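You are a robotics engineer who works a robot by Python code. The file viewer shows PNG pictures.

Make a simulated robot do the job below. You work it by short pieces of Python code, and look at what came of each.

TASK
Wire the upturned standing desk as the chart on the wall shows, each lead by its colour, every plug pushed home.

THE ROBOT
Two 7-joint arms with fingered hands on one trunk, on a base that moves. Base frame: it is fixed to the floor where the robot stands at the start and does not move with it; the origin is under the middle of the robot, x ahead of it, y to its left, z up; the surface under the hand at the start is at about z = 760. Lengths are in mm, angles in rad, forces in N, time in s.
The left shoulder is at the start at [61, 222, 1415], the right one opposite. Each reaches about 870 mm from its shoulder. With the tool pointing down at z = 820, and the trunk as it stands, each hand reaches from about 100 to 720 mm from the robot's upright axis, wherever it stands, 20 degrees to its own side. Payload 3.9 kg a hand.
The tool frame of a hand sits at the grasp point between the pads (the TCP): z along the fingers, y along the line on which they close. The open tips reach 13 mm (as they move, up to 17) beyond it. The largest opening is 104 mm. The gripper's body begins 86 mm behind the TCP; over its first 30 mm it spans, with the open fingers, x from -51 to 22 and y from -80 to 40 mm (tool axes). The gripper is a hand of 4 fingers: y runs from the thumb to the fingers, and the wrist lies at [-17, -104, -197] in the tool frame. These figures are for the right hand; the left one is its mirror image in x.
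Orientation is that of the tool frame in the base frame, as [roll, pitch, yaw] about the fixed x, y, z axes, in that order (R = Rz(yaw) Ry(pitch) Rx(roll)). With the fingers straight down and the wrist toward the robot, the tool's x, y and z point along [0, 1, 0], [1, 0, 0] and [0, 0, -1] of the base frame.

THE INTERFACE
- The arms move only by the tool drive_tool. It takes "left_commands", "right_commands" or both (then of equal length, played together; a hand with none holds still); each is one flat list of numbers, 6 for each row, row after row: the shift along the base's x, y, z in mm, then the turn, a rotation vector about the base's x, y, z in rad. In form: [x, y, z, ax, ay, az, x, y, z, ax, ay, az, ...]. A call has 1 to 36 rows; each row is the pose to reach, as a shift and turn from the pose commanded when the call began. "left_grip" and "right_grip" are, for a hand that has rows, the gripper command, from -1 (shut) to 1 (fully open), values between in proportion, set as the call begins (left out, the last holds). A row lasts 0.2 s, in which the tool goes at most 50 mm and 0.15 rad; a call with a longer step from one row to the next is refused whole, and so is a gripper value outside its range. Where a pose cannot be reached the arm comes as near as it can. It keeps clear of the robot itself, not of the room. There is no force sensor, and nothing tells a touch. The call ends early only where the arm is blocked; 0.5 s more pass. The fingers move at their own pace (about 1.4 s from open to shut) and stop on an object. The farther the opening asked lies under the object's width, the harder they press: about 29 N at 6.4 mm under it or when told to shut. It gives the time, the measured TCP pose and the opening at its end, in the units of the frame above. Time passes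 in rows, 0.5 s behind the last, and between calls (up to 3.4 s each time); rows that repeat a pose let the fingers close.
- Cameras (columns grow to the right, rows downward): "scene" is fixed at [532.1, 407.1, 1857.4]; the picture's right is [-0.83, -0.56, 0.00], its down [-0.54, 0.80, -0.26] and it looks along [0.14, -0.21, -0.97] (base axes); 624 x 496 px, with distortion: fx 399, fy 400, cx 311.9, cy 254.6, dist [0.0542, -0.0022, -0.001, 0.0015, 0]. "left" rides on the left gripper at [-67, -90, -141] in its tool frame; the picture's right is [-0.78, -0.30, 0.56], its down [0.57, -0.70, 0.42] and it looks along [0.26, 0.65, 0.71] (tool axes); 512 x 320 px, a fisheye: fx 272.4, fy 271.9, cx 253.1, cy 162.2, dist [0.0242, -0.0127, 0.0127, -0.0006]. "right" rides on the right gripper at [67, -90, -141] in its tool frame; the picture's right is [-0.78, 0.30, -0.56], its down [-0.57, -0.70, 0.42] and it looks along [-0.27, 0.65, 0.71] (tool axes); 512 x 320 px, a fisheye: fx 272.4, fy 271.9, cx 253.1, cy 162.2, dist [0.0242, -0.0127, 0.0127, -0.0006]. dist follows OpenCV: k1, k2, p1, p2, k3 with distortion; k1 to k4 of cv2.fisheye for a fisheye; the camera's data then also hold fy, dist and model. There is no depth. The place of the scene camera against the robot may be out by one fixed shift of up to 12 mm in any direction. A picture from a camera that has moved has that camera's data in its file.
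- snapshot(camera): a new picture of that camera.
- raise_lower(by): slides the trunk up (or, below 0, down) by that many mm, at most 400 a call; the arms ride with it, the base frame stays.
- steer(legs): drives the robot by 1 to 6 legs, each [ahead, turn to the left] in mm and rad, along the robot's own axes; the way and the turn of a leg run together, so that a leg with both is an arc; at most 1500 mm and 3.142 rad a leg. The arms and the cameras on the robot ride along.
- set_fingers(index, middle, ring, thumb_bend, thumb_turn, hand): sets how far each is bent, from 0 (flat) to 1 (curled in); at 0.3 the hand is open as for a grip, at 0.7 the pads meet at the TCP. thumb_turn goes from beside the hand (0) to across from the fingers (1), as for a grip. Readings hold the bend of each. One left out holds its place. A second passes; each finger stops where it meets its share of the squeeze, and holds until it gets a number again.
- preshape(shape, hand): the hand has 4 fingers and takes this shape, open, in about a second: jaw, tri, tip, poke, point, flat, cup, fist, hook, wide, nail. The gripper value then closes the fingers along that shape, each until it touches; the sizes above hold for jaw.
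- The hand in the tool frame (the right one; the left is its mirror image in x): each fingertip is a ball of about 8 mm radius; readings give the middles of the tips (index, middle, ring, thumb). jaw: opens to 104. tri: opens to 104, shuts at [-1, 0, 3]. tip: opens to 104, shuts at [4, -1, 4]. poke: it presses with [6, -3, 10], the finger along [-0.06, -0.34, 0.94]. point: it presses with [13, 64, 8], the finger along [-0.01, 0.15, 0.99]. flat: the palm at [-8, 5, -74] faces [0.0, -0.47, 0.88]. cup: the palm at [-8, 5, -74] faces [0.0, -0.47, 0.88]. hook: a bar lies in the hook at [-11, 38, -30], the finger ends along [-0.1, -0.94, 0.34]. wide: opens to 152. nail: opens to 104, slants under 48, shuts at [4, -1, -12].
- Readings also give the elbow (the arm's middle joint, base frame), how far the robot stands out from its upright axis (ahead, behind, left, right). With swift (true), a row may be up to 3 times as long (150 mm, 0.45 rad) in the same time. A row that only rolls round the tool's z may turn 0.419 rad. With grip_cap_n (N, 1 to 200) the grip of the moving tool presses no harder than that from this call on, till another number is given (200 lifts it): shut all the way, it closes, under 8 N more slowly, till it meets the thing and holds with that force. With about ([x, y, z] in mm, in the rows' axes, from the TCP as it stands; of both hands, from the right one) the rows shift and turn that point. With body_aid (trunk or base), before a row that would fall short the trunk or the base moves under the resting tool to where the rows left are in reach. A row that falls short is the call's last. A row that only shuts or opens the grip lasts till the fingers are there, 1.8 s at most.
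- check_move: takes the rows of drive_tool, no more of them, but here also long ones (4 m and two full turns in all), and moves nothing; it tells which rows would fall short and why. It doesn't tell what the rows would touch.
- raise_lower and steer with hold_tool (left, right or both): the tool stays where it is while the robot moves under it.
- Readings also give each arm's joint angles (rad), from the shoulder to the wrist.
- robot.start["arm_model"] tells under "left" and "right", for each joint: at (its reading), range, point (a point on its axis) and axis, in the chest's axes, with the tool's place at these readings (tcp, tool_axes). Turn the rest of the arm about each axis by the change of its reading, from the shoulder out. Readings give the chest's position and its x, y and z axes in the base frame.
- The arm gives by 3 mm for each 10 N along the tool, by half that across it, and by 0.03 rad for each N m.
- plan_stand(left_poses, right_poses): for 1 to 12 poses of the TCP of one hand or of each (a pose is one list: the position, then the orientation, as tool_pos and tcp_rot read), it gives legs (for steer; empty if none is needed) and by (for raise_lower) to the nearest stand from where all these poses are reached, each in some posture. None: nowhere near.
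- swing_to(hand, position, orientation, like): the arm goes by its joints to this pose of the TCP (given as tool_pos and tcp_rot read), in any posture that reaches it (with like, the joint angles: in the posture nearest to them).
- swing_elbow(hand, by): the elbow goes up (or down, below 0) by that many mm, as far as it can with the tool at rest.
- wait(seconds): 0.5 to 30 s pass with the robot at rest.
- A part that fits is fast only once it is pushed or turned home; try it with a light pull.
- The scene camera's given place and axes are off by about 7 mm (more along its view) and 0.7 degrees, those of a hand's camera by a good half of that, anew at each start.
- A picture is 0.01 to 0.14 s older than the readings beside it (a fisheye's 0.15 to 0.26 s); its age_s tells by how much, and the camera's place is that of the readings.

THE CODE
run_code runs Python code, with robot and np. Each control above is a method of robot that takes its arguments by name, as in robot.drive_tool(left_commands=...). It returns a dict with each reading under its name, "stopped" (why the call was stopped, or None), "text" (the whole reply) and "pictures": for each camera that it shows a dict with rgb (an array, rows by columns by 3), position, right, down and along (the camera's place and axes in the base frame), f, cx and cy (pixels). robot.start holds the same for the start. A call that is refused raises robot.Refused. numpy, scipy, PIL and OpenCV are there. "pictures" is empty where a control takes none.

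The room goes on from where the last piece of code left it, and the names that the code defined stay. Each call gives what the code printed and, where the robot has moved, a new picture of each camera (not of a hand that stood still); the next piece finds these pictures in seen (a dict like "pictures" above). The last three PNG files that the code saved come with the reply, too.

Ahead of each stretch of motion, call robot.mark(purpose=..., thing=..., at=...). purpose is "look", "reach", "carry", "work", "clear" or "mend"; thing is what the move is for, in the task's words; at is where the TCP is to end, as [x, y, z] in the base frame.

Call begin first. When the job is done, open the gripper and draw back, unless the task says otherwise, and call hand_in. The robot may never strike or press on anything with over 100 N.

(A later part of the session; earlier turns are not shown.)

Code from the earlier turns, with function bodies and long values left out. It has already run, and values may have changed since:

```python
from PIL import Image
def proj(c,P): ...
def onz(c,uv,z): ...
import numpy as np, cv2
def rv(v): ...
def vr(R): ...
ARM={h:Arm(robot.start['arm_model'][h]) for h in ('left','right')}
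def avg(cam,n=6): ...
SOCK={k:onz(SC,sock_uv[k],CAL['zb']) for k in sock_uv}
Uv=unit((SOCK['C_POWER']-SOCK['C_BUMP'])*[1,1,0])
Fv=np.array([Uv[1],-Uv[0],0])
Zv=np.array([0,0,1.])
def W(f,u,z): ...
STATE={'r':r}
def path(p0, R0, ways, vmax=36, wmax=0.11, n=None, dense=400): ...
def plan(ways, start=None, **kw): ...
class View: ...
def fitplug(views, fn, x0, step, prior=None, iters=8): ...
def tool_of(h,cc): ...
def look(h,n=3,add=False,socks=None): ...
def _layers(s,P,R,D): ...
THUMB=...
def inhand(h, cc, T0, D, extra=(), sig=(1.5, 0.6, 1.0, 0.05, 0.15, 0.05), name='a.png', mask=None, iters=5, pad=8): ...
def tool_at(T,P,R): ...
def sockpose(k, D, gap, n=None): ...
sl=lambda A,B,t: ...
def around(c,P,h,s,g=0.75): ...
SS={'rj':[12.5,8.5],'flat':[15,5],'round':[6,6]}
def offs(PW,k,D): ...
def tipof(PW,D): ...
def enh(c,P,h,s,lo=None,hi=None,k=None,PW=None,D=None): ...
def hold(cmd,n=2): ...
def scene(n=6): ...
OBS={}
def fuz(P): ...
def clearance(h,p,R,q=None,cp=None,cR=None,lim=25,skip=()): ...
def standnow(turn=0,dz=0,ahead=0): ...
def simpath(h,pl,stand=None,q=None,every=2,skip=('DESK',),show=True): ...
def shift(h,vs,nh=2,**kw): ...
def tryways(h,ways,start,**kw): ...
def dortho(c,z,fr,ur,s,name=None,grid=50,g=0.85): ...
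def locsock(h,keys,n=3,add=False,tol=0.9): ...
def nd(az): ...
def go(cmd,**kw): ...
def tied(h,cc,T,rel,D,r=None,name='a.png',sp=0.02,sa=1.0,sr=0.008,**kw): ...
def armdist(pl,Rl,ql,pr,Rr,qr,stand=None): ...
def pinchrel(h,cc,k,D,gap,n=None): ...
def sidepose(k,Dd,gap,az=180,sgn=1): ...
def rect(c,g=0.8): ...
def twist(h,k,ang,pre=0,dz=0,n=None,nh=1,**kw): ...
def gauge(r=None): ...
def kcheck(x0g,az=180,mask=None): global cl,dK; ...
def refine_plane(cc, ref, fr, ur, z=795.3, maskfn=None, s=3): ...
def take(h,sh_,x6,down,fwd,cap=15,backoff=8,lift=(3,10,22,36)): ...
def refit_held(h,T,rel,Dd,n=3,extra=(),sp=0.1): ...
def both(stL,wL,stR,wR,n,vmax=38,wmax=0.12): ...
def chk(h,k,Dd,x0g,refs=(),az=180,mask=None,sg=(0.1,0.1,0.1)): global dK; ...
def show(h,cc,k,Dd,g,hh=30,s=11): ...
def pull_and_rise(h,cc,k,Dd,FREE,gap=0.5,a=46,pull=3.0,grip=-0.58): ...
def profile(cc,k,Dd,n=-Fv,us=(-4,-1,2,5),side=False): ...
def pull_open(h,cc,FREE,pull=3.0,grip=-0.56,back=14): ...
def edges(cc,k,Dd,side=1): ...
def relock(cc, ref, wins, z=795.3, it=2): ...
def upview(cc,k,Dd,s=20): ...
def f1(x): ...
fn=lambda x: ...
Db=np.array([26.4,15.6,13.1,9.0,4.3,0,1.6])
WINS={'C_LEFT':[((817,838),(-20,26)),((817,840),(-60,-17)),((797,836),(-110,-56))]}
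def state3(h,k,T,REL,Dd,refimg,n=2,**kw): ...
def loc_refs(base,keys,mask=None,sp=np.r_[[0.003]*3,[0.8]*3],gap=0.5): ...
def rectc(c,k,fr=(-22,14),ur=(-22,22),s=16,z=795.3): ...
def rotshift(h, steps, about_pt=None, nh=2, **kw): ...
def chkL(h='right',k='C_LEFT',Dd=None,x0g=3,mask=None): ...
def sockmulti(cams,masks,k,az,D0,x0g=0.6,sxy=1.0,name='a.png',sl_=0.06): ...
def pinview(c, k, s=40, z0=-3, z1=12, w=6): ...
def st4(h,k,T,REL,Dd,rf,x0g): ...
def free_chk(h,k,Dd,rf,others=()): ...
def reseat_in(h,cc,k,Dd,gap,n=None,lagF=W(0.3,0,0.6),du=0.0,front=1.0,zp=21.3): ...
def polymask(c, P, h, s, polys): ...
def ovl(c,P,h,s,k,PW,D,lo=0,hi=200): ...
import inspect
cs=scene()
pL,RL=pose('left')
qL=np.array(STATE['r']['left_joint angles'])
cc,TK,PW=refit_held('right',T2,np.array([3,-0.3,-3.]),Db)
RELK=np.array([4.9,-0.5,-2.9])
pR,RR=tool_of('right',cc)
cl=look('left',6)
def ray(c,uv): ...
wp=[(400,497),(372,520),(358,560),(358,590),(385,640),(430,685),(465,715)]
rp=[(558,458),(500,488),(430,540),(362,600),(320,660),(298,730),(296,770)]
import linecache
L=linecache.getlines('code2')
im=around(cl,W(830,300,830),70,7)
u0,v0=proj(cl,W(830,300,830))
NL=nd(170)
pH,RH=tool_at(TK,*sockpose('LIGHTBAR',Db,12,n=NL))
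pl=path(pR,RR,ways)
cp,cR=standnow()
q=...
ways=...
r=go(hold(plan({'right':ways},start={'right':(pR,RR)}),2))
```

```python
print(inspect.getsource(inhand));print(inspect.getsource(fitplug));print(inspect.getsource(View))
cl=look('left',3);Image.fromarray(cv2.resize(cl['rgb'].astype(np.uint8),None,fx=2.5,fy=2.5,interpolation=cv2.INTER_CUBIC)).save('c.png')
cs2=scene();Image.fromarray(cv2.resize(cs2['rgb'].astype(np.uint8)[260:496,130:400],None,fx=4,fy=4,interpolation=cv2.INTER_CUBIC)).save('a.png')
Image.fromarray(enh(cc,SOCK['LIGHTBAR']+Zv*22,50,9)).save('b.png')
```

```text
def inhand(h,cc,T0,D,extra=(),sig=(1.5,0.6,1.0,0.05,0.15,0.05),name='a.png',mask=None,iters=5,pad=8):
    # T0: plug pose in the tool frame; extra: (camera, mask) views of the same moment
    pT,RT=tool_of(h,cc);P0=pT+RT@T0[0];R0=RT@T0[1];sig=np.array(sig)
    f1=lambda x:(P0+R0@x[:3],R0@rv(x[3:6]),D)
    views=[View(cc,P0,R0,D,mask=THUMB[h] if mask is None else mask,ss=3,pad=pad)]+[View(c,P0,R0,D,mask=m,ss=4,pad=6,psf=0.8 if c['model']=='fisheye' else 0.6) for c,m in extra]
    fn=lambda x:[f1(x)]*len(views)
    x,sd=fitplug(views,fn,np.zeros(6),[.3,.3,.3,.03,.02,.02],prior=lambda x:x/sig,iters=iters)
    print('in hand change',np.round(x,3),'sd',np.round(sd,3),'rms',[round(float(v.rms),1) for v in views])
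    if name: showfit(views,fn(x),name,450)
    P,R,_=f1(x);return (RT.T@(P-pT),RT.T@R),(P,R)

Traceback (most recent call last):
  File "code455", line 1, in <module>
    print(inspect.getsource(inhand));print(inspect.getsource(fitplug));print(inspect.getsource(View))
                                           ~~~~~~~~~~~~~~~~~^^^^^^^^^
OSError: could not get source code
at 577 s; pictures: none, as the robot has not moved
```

```python
import traceback
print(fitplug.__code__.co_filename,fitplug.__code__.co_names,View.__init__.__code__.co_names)
try:
    tied('right',cc,TK,RELK,Db,name=None,sa=2,sp=0.1,sr=0.02)
except Exception: traceback.print_exc(limit=None); print(traceback.format_exc())
cl=look('left',3);Image.fromarray(cv2.resize(cl['rgb'].astype(np.uint8),None,fx=2.5,fy=2.5,interpolation=cv2.INTER_CUBIC)).save('c.png')
cs2=scene();Image.fromarray(cv2.resize(cs2['rgb'].astype(np.uint8)[260:496,130:400],None,fx=4,fy=4,interpolation=cv2.INTER_CUBIC)).save('a.png')
Image.fromarray(enh(cc,SOCK['LIGHTBAR']+Zv*22,50,9)).save('b.png')
```

```text
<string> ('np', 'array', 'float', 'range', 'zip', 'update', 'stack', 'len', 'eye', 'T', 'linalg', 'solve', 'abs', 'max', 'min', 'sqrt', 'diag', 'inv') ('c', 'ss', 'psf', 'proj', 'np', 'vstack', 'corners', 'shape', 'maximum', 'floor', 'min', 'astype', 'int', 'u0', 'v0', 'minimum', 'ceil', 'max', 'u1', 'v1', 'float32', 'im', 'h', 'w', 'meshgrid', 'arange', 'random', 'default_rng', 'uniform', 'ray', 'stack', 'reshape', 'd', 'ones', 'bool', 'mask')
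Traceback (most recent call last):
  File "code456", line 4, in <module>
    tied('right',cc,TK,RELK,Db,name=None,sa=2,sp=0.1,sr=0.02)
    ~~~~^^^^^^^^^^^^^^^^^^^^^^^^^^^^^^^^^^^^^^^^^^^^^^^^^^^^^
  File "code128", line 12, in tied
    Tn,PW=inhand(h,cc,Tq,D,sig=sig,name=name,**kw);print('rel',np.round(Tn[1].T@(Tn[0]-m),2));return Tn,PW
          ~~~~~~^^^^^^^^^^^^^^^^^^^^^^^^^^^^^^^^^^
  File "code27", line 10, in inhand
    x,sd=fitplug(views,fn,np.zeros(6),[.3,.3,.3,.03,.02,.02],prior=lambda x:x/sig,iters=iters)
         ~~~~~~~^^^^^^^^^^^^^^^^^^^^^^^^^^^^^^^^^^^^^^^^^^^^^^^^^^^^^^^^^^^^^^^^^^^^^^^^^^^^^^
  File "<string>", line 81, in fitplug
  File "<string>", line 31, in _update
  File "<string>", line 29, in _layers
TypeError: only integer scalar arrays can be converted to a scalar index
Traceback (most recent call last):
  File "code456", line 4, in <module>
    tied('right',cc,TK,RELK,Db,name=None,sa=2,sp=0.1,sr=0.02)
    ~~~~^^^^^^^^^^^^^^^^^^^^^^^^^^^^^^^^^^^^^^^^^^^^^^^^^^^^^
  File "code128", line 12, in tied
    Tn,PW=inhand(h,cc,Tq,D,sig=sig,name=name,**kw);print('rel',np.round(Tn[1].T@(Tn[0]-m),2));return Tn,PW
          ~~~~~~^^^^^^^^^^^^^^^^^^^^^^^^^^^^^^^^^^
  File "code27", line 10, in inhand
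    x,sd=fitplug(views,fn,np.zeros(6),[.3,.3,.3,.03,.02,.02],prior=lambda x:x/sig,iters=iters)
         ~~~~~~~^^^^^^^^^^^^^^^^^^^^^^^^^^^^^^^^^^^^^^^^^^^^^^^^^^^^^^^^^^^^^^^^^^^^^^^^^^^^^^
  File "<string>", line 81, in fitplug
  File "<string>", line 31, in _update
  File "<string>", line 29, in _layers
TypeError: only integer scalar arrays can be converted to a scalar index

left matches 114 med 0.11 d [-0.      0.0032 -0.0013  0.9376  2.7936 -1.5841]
at 584 s; pictures: c.png, a.png, b.png
```

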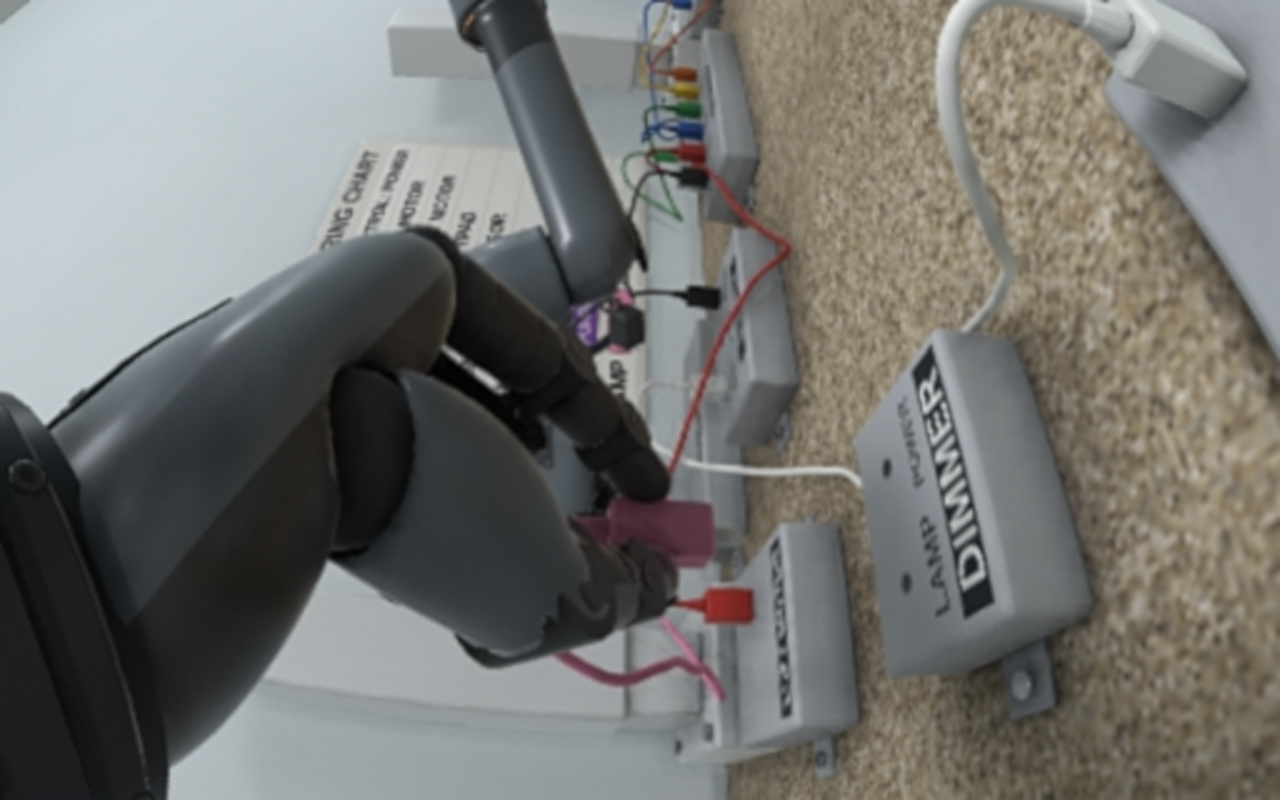

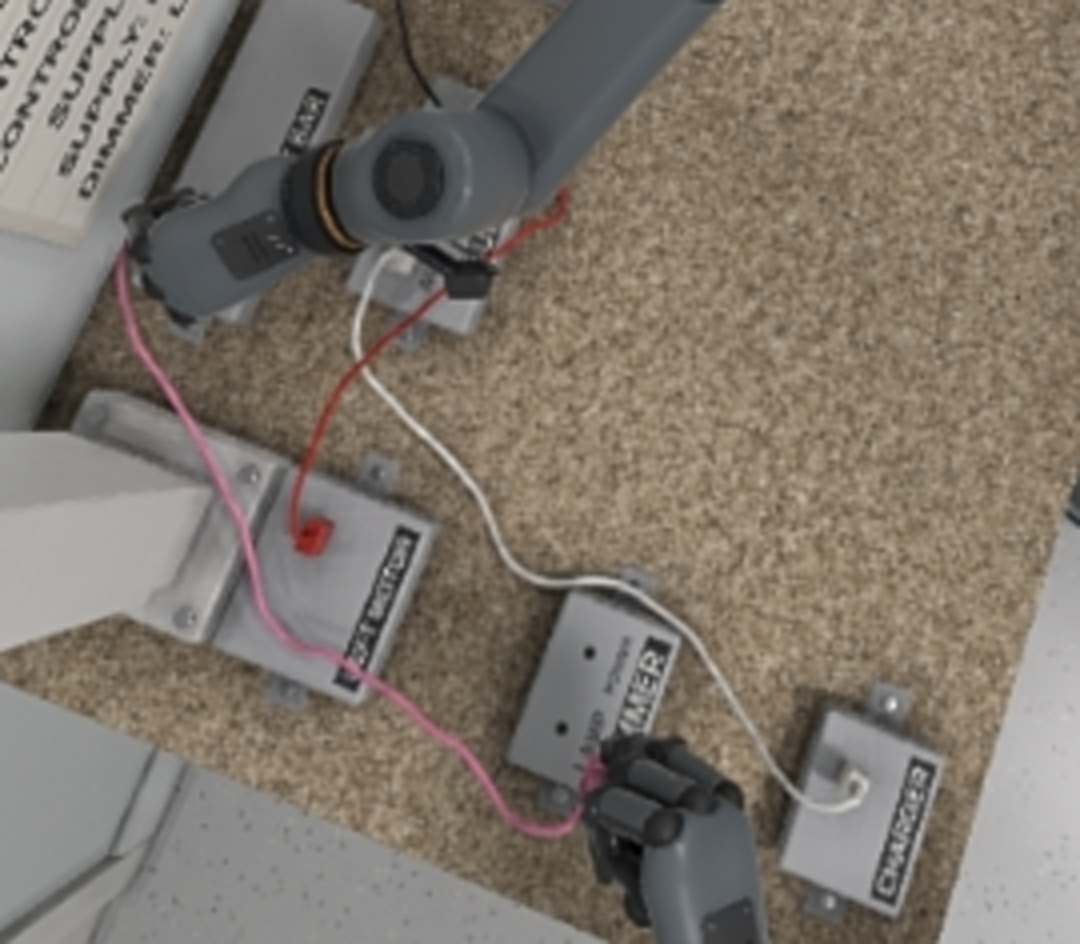

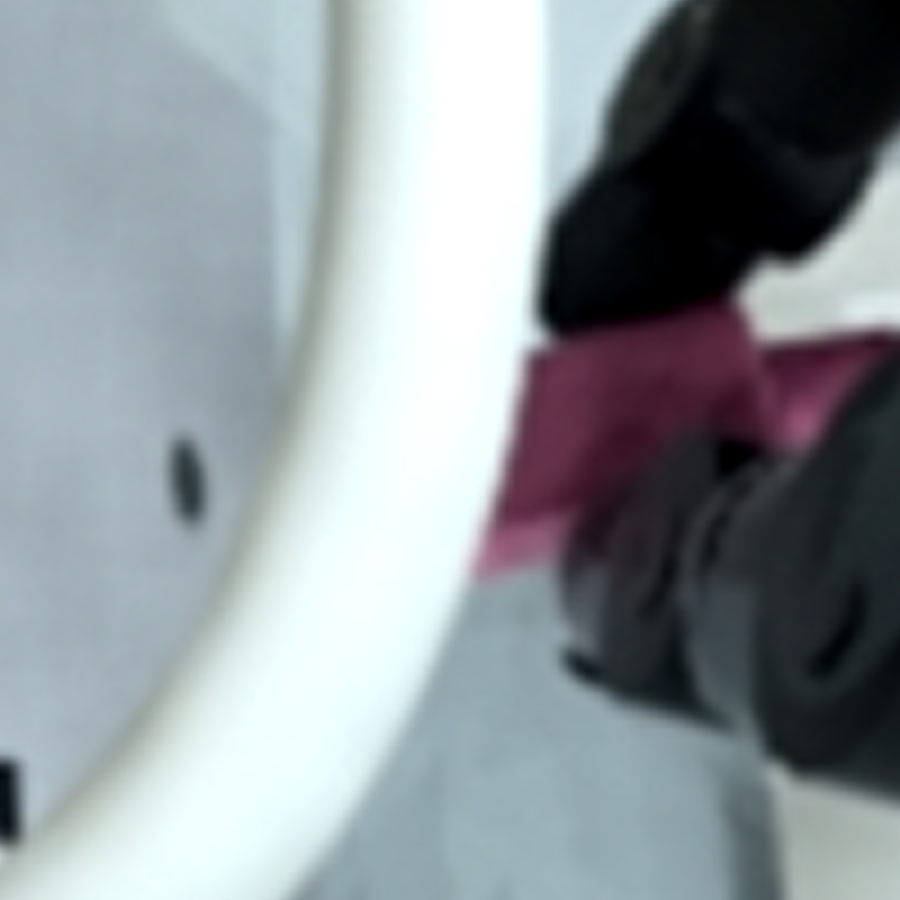

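```python
import dis
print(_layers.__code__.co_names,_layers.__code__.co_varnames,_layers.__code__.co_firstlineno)
for ins in dis.get_instructions(_layers):
    if ins.positions.lineno in (27,28,29): print(ins.positions.lineno,ins.opname,ins.argrepr)
src=[k for k in linecache.cache if k.startswith('code') and '_layers' in ''.join(linecache.getlines(k))];print(src)
```

```text
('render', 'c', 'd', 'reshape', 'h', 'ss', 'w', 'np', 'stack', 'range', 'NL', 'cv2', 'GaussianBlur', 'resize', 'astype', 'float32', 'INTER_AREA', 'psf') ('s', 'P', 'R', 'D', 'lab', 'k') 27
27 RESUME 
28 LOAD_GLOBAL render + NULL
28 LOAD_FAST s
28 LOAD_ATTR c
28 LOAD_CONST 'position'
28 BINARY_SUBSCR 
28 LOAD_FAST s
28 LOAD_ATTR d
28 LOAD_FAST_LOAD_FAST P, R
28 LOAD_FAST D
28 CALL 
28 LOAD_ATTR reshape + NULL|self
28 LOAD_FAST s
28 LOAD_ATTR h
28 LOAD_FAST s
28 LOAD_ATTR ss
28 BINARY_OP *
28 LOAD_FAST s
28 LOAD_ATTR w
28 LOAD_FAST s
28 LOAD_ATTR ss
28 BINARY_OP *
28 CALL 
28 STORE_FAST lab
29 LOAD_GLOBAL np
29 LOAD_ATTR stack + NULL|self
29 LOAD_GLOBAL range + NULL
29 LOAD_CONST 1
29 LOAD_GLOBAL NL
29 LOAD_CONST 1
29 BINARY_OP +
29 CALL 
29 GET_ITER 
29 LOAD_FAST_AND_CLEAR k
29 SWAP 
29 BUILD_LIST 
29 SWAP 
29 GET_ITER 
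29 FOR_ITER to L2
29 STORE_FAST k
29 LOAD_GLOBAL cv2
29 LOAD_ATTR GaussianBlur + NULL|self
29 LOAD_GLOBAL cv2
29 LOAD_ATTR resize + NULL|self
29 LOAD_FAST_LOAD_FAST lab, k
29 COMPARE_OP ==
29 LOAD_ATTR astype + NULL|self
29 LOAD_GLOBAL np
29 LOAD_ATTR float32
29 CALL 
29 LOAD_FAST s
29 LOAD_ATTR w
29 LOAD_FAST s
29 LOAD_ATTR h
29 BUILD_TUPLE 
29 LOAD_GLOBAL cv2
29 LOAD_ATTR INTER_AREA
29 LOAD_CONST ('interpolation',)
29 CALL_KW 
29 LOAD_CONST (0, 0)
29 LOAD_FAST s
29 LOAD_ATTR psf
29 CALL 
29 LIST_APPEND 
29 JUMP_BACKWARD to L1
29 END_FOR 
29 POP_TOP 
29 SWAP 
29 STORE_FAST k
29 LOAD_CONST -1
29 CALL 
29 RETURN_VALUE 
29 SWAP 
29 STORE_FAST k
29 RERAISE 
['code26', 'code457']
at 584 s; pictures: none, as the robot has not moved
```

```python
NLB=nd(170);NL=11
def nowhite(c,th=150,grow=2):
    g=c['rgb'].astype(np.float32);m=(g.min(2)>th)&(np.arange(512)[None,:]<300)
    return cv2.dilate(m.astype(np.uint8),np.ones((2*grow+1,)*2))==0
print(cc['rgb'][215,195:235:3].round())
u0,v0=proj(cc,SOCK['LIGHTBAR']+Zv*22)
zz=lambda L_:(np.array(L_))/9+[u0-50,v0-50]
mW=polymask([zz([(320,0),(310,300),(240,520),(120,720),(0,830),(0,900),(330,900),(430,740),(505,530),(560,300),(565,0)])])
TK2=TK
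for i in range(3): TK2,PW=tied('right',cc,TK2,RELK,Db,name='a.png',sa=2,sp=0.1,sr=0.02,mask=THUMB['right']&mW)
print('TIP',*offs(PW,'LIGHTBAR',Db),'angle',np.degrees(np.arccos(TK2[1][2,0])))
Image.fromarray(ovl(cc,SOCK['LIGHTBAR']+Zv*18,40,10,'LIGHTBAR',PW,Db)[0]).save('b.png')
```

```text
[[107 116 120]
 [104 112 114]
 [114 119 116]
 [141 148 146]
 [154 162 162]
 [162 172 172]
 [168 178 178]
 [170 181 183]
 [169 182 183]
 [165 177 178]
 [149 151 154]
 [ 78  51  64]
 [ 81  51  64]
 [ 75  47  60]]
Traceback (most recent call last):
  File "code459", line 8, in <module>
    mW=polymask([zz([(320,0),(310,300),(240,520),(120,720),(0,830),(0,900),(330,900),(430,740),(505,530),(560,300),(565,0)])])
TypeError: polymask() missing 4 required positional arguments: 'P', 'h', 's', and 'polys'
at 584 s; pictures: none, as the robot has not moved
```

```python
def pm(polys):
    m=np.ones((320,512),np.uint8)
    for p_ in polys: cv2.fillPoly(m,[np.round(np.array(p_)).astype(np.int32)],0)
    return m>0
mW=pm([zz([(320,0),(310,300),(240,520),(120,720),(0,830),(0,900),(330,900),(430,740),(505,530),(560,300),(565,0)])])
TK2=TK
for i in range(3): TK2,PW=tied('right',cc,TK2,RELK,Db,name='a.png',sa=2,sp=0.1,sr=0.02,mask=THUMB['right']&mW)
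print('TIP',*offs(PW,'LIGHTBAR',Db),'angle',np.degrees(np.arccos(TK2[1][2,0])))
Image.fromarray(ovl(cc,SOCK['LIGHTBAR']+Zv*18,40,10,'LIGHTBAR',PW,Db)[0]).save('b.png')
```

```text
in hand change [-0.173 -0.533  0.177 -0.001  0.01   0.105] sd [0.219 0.236 0.189 0.02  0.028 0.017] rms [8.3]
rel [ 4.62 -1.52 -2.68]
in hand change [-1.005 -0.118  0.045 -0.011 -0.064  0.075] sd [0.194 0.225 0.189 0.019 0.028 0.014] rms [7.4]
rel [ 3.65 -0.87 -3.1 ]
in hand change [-1.186 -0.199  0.046 -0.003  0.017 -0.005] sd [0.19  0.227 0.192 0.02  0.024 0.017] rms [7.4]
rel [ 3.76 -0.67 -2.79]
TIP [-1.02 -4.78 11.48] [-0.073 -0.163  0.177] angle 47.17239379001948
at 584 s; pictures: a.png, b.png
```

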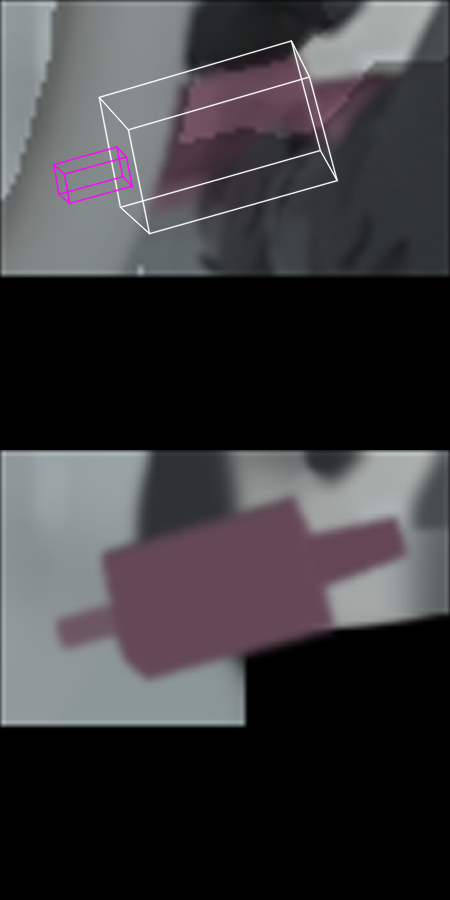

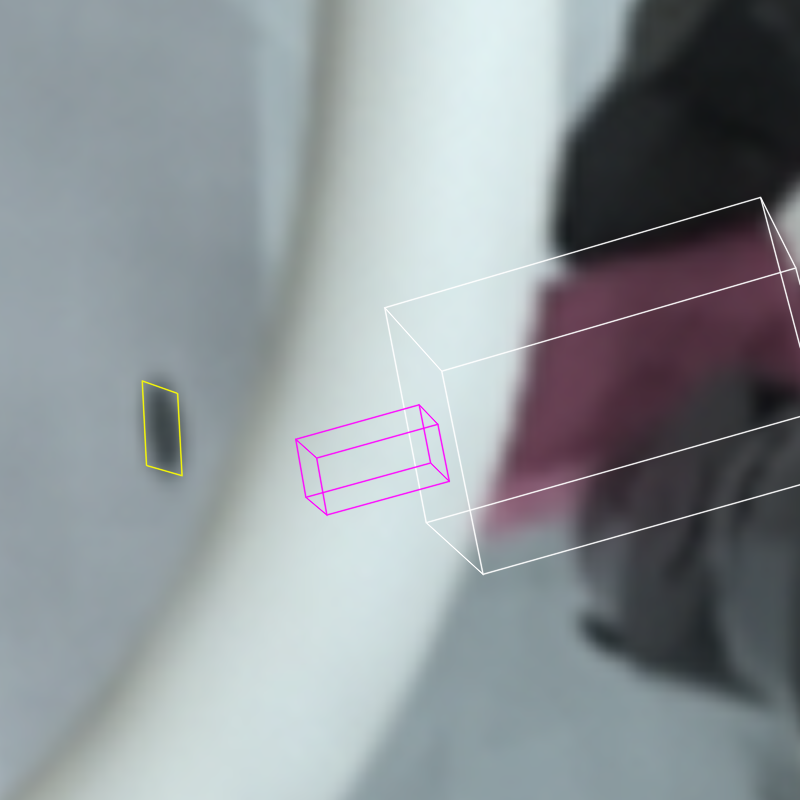

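```python
p2,R2=tool_of('right',cc);tips=np.array(STATE['r']['right_fingertips'])
for t in (tips[0],tips[3]): print('ball in plug frame',np.round(PW[1].T@(p2+R2@t-PW[0]),1))
del OBS['WARCH']
WA=[W(848,254,836),W(848,256,850),W(847,264,860),W(846,280,862),W(843,298,856),W(835,316,846)]
for P_ in WA: print(np.round(proj(cc,P_)))
for az in (160,165,170,175,180):
    for gap in (5,-10):
        p,R=tool_at(TK2,*sockpose('LIGHTBAR',Db,gap,n=nd(az)))
        cp,cR=standnow();q,e=ARM['right'].ik(cR.T@(p-cp),cR.T@R,np.array(STATE['r']['right_joint angles']),it=40,null=0.02)
        print(az,gap,np.round(fuz(p)),'cam',np.round(fuz(p+R@np.array([67,-90,-141]))),np.round(q,2),round(e,1),clearance('right',p,R,q,cp,cR,lim=40,skip=('DESK','LIGHTBARBOX','WALL')))
```

```text
ball in plug frame [ -5.  -11.5   2.7]
ball in plug frame [-2.5 12.8  2.9]
[ 97. 283.]
[158. 274.]
[208. 220.]
[212. 123.]
[177.  46.]
[130. -14.]
160 5 [978. 289. 830.] cam [799. 285. 846.] [ 0.9   0.43 -1.14  0.73 -0.51 -0.69  1.31] 0.0 {'SUPPLY': ('j6', 24), 'P_S_DESK': ('j6', 28), 'Q_S_DESK': ('j6', 22), 'P_S_AUX': ('cam', 29), 'Q_S_AUX': ('wrist', 17)}
160 -10 [978. 289. 815.] cam [799. 285. 831.] [ 0.91  0.39 -1.15  0.65 -0.56 -0.66  1.38] 0.0 {'SUPPLY': ('j6', 10), 'P_S_DESK': ('j6', 19), 'Q_S_DESK': ('j6', 16), 'P_S_AUX': ('cam', 24), 'Q_S_AUX': ('wrist', 2)}
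165 5 [979. 289. 830.] cam [800. 269. 846.] [ 0.89  0.48 -1.14  0.78 -0.56 -0.6   1.34] 0.0 {'SUPPLY': ('j6', 24), 'P_S_DESK': ('j6', 18), 'Q_S_DESK': ('j6', 9), 'P_S_AUX': ('cam', 23), 'Q_S_AUX': ('wrist', 19)}
165 -10 [979. 289. 815.] cam [800. 269. 831.] [ 0.89  0.45 -1.15  0.7  -0.62 -0.57  1.41] 0.0 {'SUPPLY': ('j6', 11), 'P_S_DESK': ('j6', 7), 'Q_S_DESK': ('j6', 2), 'P_S_AUX': ('cam', 17), 'Q_S_AUX': ('wrist', 5)}
170 5 [979. 288. 830.] cam [802. 254. 846.] [ 0.87  0.53 -1.13  0.8  -0.64 -0.49  1.39] 0.0 {'SUPPLY': ('j6', 25), 'P_S_DESK': ('j6', 11), 'Q_S_DESK': ('j6', -2), 'P_S_AUX': ('cam', 20), 'Q_S_AUX': ('cam', 17)}
170 -10 [979. 288. 815.] cam [802. 254. 831.] [ 0.87  0.49 -1.13  0.72 -0.73 -0.47  1.47] 0.0 {'SUPPLY': ('cam', 12), 'P_S_DESK': ('j6', -1), 'Q_S_DESK': ('j6', -10), 'P_S_AUX': ('cam', 15), 'Q_S_AUX': ('wrist', 10)}
175 5 [979. 288. 830.] cam [806. 238. 846.] [ 0.84  0.55 -1.07  0.79 -0.78 -0.37  1.46] 0.0 {'SUPPLY': ('cam', 27), 'P_S_DESK': ('j6', 7), 'Q_S_DESK': ('j6', -8), 'P_S_AUX': ('cam', 18), 'Q_S_AUX': ('cam', 16)}
175 -10 [979. 288. 815.] cam [806. 238. 831.] [ 0.84  0.52 -1.05  0.71 -0.92 -0.34  1.57] 0.0 {'SUPPLY': ('cam', 12), 'P_S_DESK': ('j6', -3), 'Q_S_DESK': ('j6', -15), 'P_S_AUX': ('cam', 12), 'Q_S_AUX': ('cam', 16)}
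180 5 [979. 287. 830.] cam [811. 223. 846.] [ 0.79  0.53 -0.87  0.75 -1.08 -0.2   1.55] 0.0 {'SUPPLY': ('cam', 27), 'P_S_DESK': ('j6', 12), 'Q_S_DESK': ('j6', -2), 'P_S_AUX': ('cam', 20), 'Q_S_AUX': ('cam', 19)}
180 -10 [979. 287. 815.] cam [811. 223. 831.] [ 0.8   0.51 -0.84  0.67 -1.37 -0.16  1.8 ] 0.0 {'SUPPLY': ('cam', 12), 'P_S_DESK': ('j6', 12), 'Q_S_DESK': ('j6', -2), 'P_S_AUX': ('cam', 14), 'Q_S_AUX': ('cam', 19)}
at 584 s; pictures: none, as the robot has not moved
```

```python
Pu,Ru=sockpose('LIGHTBAR',Db,5.2,n=nd(166))
tipL=SOCK['LIGHTBAR']+Zv*5.2
dR=rv(-Fv*0.08)
print('axis',np.round(fuz(dR@Ru[:,0]),3))
Pt=tipL+dR@(Pu-tipL);Rt=dR@Ru
p,R=tool_at(TK2,Pt,Rt)
for dz in (0,-15):
    q,e=ARM['right'].ik(cR.T@(p+Zv*dz-cp),cR.T@R,np.array(STATE['r']['right_joint angles']),it=40,null=0.02)
    print(np.round(fuz(p+Zv*dz)),'cam',np.round(fuz(p+Zv*dz+R@np.array([67,-90,-141]))),np.round(q,2),clearance('right',p+Zv*dz,R,q,cp,cR,lim=45,skip=('DESK','LIGHTBARBOX','WALL')))
print('move',np.round(fuz(p-p2),1),np.round(fuz(vr(R@R2.T)),3))
```

```text
axis [ 0.    -0.08  -0.997]
[979. 291. 831.] cam [800. 270. 848.] [ 0.92  0.48 -1.18  0.78 -0.45 -0.6   1.22] {'SUPPLY': ('cam', 29), 'P_S_DESK': ('j6', 25), 'Q_S_DESK': ('j6', 15), 'P_S_AUX': ('cam', 24), 'Q_S_AUX': ('cam', 21)}
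[979. 291. 816.] cam [800. 270. 833.] [ 0.91  0.44 -1.19  0.7  -0.52 -0.57  1.28] {'SUPPLY': ('cam', 14), 'P_S_DESK': ('j6', 14), 'Q_S_DESK': ('j6', 7), 'P_S_AUX': ('cam', 18), 'Q_S_AUX': ('wrist', 7)}
move [-1.3  2.6 -6.3] [ 0.081 -0.082 -0.066]
at 584 s; pictures: none, as the robot has not moved
```

```python
robot.mark(purpose='work',thing='pink plug into the light bar socket',at=(p-Zv*14).tolist())
dp=p-p2;w=vr(R@R2.T)
r=rotshift('right',[(dp*0.4,w*0.4),(dp*0.8,w*0.8),(dp,w)])
cc=locsock('right',['LIGHTBAR'],n=6);refL=cc
p2,R2=tool_of('right',cc);print('lag',np.round(fuz(p2-STATE['cmd'][0]),2),gauge())
for i in range(3): TK2,PW=tied('right',cc,TK2,RELK,Db,name='a.png',sa=2,sp=0.1,sr=0.02)
print('TIP',*offs(PW,'LIGHTBAR',Db),'angle',np.degrees(np.arccos(TK2[1][2,0])))
Image.fromarray(ovl(cc,SOCK['LIGHTBAR']+Zv*18,40,10,'LIGHTBAR',PW,Db)[0]).save('b.png')
```

```text
t 585.0 stopped None chest [189.3, 22.2, 1175.1] base [189.5, 25.1, 0.861]
right [883.1, 506.3, 832.2] [975.7 290.2] [2.597, 0.662, 2.504] open 2.2 q [0.92, 0.503, -1.208, 0.806, -0.442, -0.614, 1.227] elbow [626.7, 70.8, 1031.6] tips [7.3, 10.4, 5.3] [-3.6, -11.4, 3.0]
{'LIGHTBAR': ([0.49, 0.03], [0.05, 1.13], 4.3)}
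right matches 26 med 0.18 d [-0.0015  0.0013  0.0008 -0.7856 -0.2636  2.1666]
lag [-0.79 -0.58 -1.63] [1. 2.]
in hand change [-0.574 -0.197 -0.018 -0.016  0.04  -0.042] sd [0.076 0.094 0.178 0.016 0.013 0.007] rms [8.4]
rel [ 4.46 -0.47 -2.75]
in hand change [-0.341 -0.246 -0.12  -0.026  0.005 -0.008] sd [0.084 0.101 0.182 0.016 0.015 0.007] rms [8.5]
rel [ 4.58 -0.63 -3.02]
in hand change [-0.312 -0.209 -0.084 -0.022  0.001  0.   ] sd [0.085 0.099 0.179 0.016 0.016 0.007] rms [8.6]
rel [ 4.59 -0.64 -2.99]
TIP [1.3  0.52 5.05] [ 0.06  -0.041  0.222] angle 44.008541482000936
at 585 s; pictures: scene, right, a.png, b.png
```

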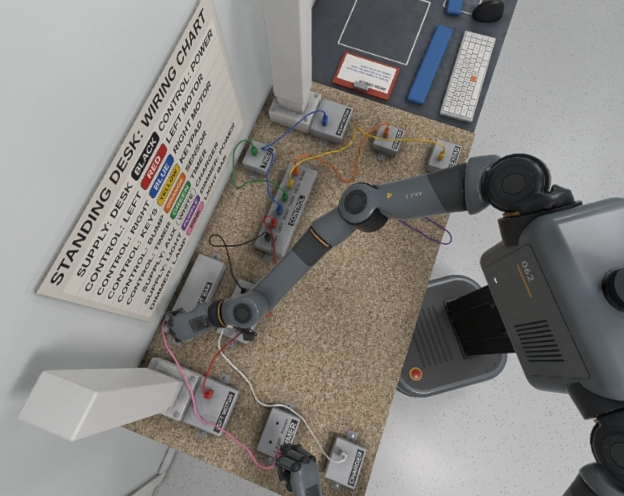

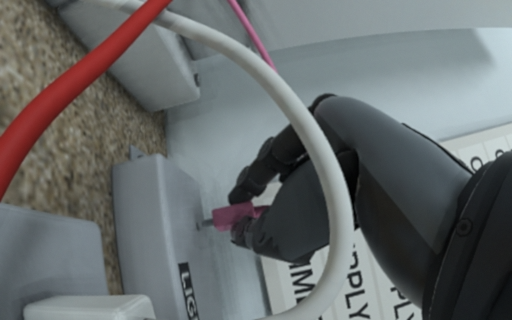

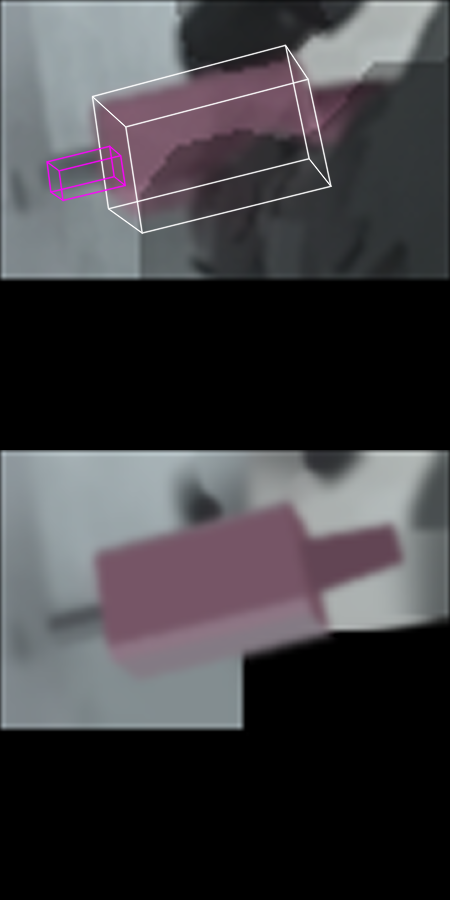

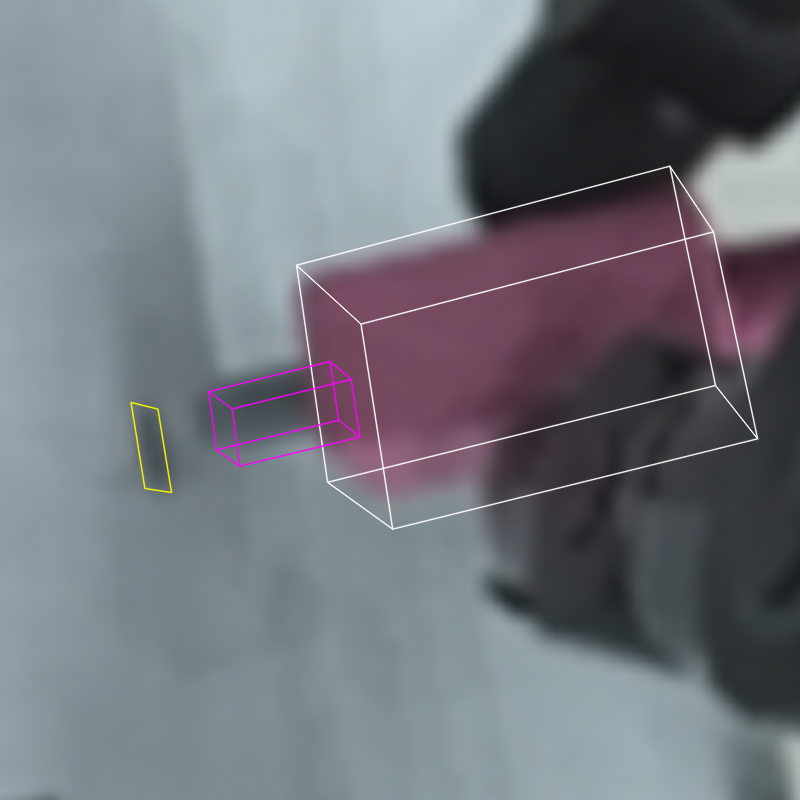

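```python
c10=dict(cc);c10['rgb']=avg('right',16)['rgb']
im1=pinview(c10,'LIGHTBAR',s=36,z0=-4,z1=18,w=10)
Image.fromarray(np.hstack([im1,cv2.resize(enh(c10,SOCK['LIGHTBAR']+Zv*10,20,20),(im1.shape[0],)*2)])).save('b.png')
d=np.array(cc['position'])-SOCK['LIGHTBAR'];print(np.round(fuz(d),1),SS)
p2,R2=tool_of('right',cc);print('kin-cam',np.round(fuz(p2-np.array(STATE['r']['right_tool_pos'])),2))
pinchrel('right',cc,'LIGHTBAR',Db,0)
```

```text
[-181.7  -21.4   56.4] {'rj': [12.5, 8.5], 'flat': [15, 5], 'round': [6, 6]}
kin-cam [ 2.3   0.24 -1.17]
index [-0.4 13.5 31.9] thumb [ -6.3 -10.2  31.2]
at 589 s; pictures: b.png
```

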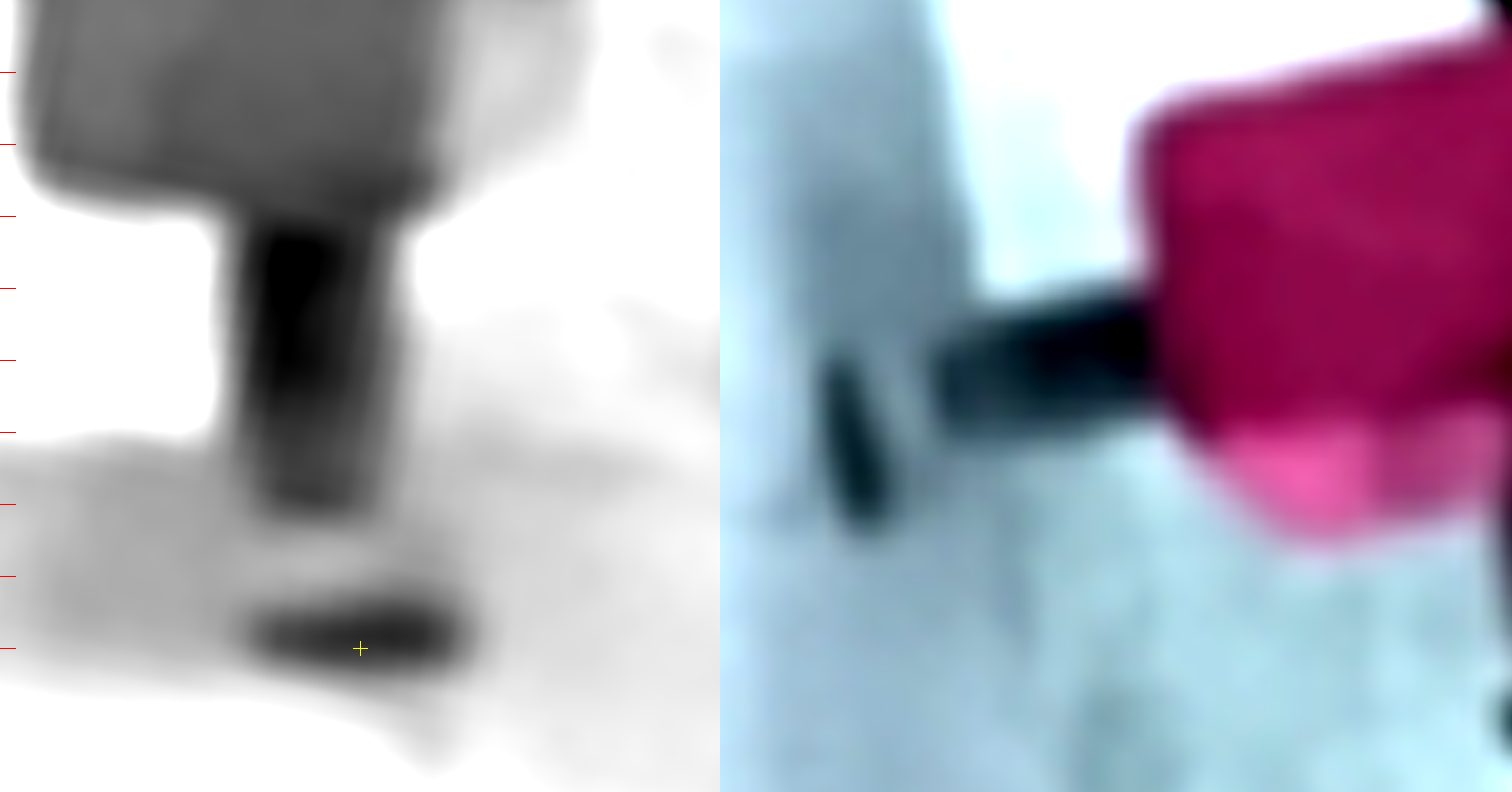

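```python
tip=tipof(PW,Db);w=Uv*0.045
print(np.round(fuz(rv(w)@PW[1][:,0]),3))
dp=W(-0.8,-1.35,-1.8)
r=rotshift('right',[(dp*0.6,w*0.6),(dp,w)],about_pt=tip-(p2-STATE['cmd'][0]))
cc=locsock('right',['LIGHTBAR'],n=10)
p2,R2=tool_of('right',cc);print('lag',np.round(fuz(p2-STATE['cmd'][0]),2),gauge())
for i in range(2): TK2,PW=tied('right',cc,TK2,RELK,Db,name=None,sa=2,sp=0.1,sr=0.02)
print('TIP',*offs(PW,'LIGHTBAR',Db));pinchrel('right',cc,'LIGHTBAR',Db,0)
im1=pinview(cc,'LIGHTBAR',s=36,z0=-4,z1=18,w=10)
Image.fromarray(np.hstack([im1,cv2.resize(enh(cc,SOCK['LIGHTBAR']+Zv*10,20,20),(im1.shape[0],)*2)])).save('b.png')
```

```text
[ 0.016 -0.041 -0.999]
t 593.9 stopped None chest [189.3, 22.2, 1175.1] base [189.5, 25.1, 0.861]
right [885.1, 504.1, 830.1] [977.1 287.6] [2.634, 0.635, 2.523] open 2.5 q [0.923, 0.51, -1.197, 0.817, -0.37, -0.6, 1.176] elbow [627.1, 71.6, 1033.3] tips [7.3, 10.4, 5.3] [-3.6, -11.4, 3.0]
{'LIGHTBAR': ([0.39, 0.43], [-0.26, 0.68], 7.5)}
right matches 28 med 0.18 d [ 0.0005  0.0005 -0.001  -0.518  -0.8175  1.4558]
lag [-0.53 -0.03 -1.61] [1. 2.]
in hand change [-0.347 -0.231 -0.033 -0.033  0.076 -0.032] sd [0.094 0.099 0.178 0.017 0.021 0.009] rms [9.0]
rel [ 4.78 -0.49 -2.6 ]
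in hand change [-0.041 -0.18   0.054 -0.023  0.019 -0.008] sd [0.111 0.1   0.18  0.016 0.024 0.011] rms [9.2]
rel [ 4.92 -0.58 -2.77]
TIP [3.43 0.2  3.43] [ 0.122 -0.023  0.221]
index [ 0.3 12.7 30.2] thumb [ -5.7 -11.   29.8]
at 594 s; pictures: scene, b.png
```

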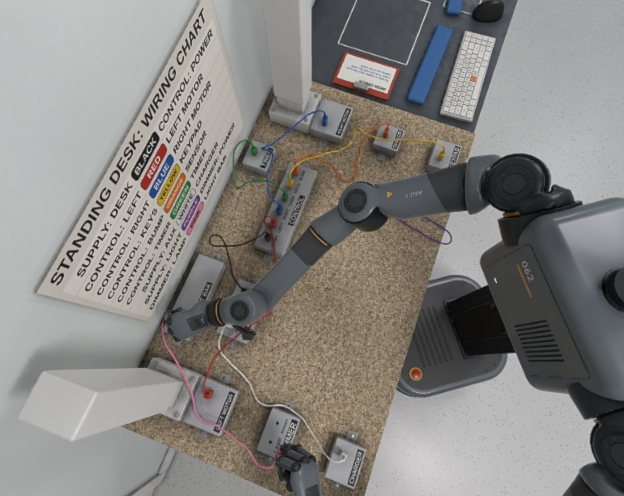

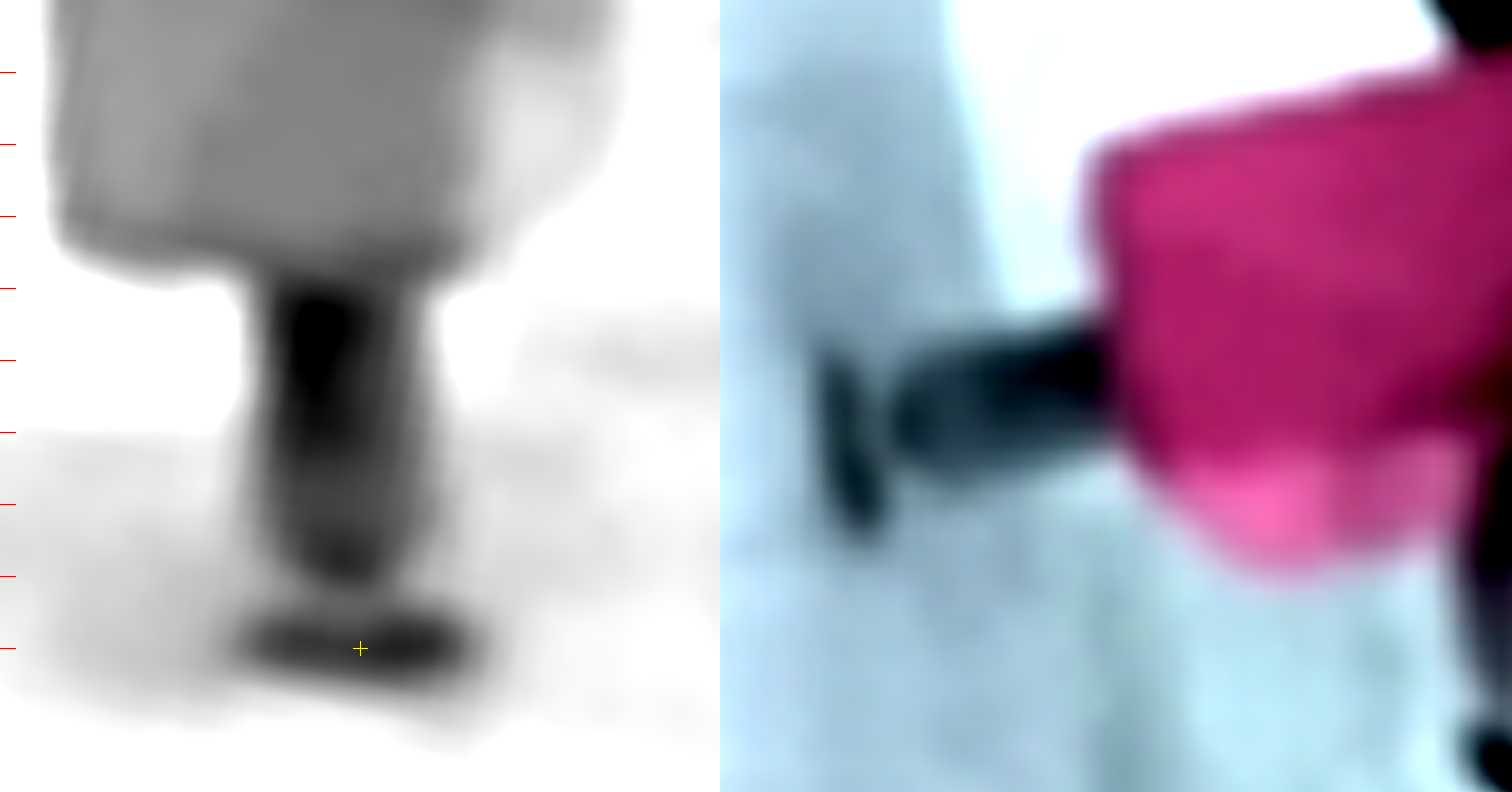

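```python
def pv(h,k,n=8,keys=None):
    cc=look(h,n) if keys is None else locsock(h,keys,n=n)
    return cc
WINS['LIGHTBAR']=[((935,952),(205,235)),((935,952),(235,262))]
Image.fromarray(dortho(refL,795.3,(920,1010),(150,335),5,grid=10)).save('a.png')
r=shift('right',[W(0,-0.2,-2),W(0,-0.3,-4),W(0,-0.4,-5)],nh=1)
cc=look('right',8)
p2,R2=tool_of('right',cc);print('lag',np.round(fuz(p2-STATE['cmd'][0]),2),gauge());pinchrel('right',cc,'LIGHTBAR',Db,0)
im1=pinview(cc,'LIGHTBAR',s=36,z0=-4,z1=18,w=10)
Image.fromarray(np.hstack([im1,cv2.resize(enh(cc,SOCK['LIGHTBAR']+Zv*10,20,20),(im1.shape[0],)*2)])).save('b.png')
```

```text
t 598.6 stopped None chest [189.1, 22.0, 1175.2] base [189.5, 25.1, 0.861]
right [885.6, 504.9, 828.0] [977.8 288.3] [2.633, 0.637, 2.522] open 2.5 q [0.923, 0.497, -1.199, 0.792, -0.386, -0.59, 1.192] elbow [625.5, 73.5, 1034.0] tips [7.3, 10.4, 5.3] [-3.6, -11.4, 3.0]
right matches 23 med 0.07 d [-0.0029 -0.0027 -0.0006 -0.3907 -0.2502  0.9981]
lag [-0.68 -0.2   0.71] [-1.  0.]
index [ 0.2 12.1 27.5] thumb [ -5.9 -11.6  27.1]
at 599 s; pictures: scene, right, a.png, b.png
```

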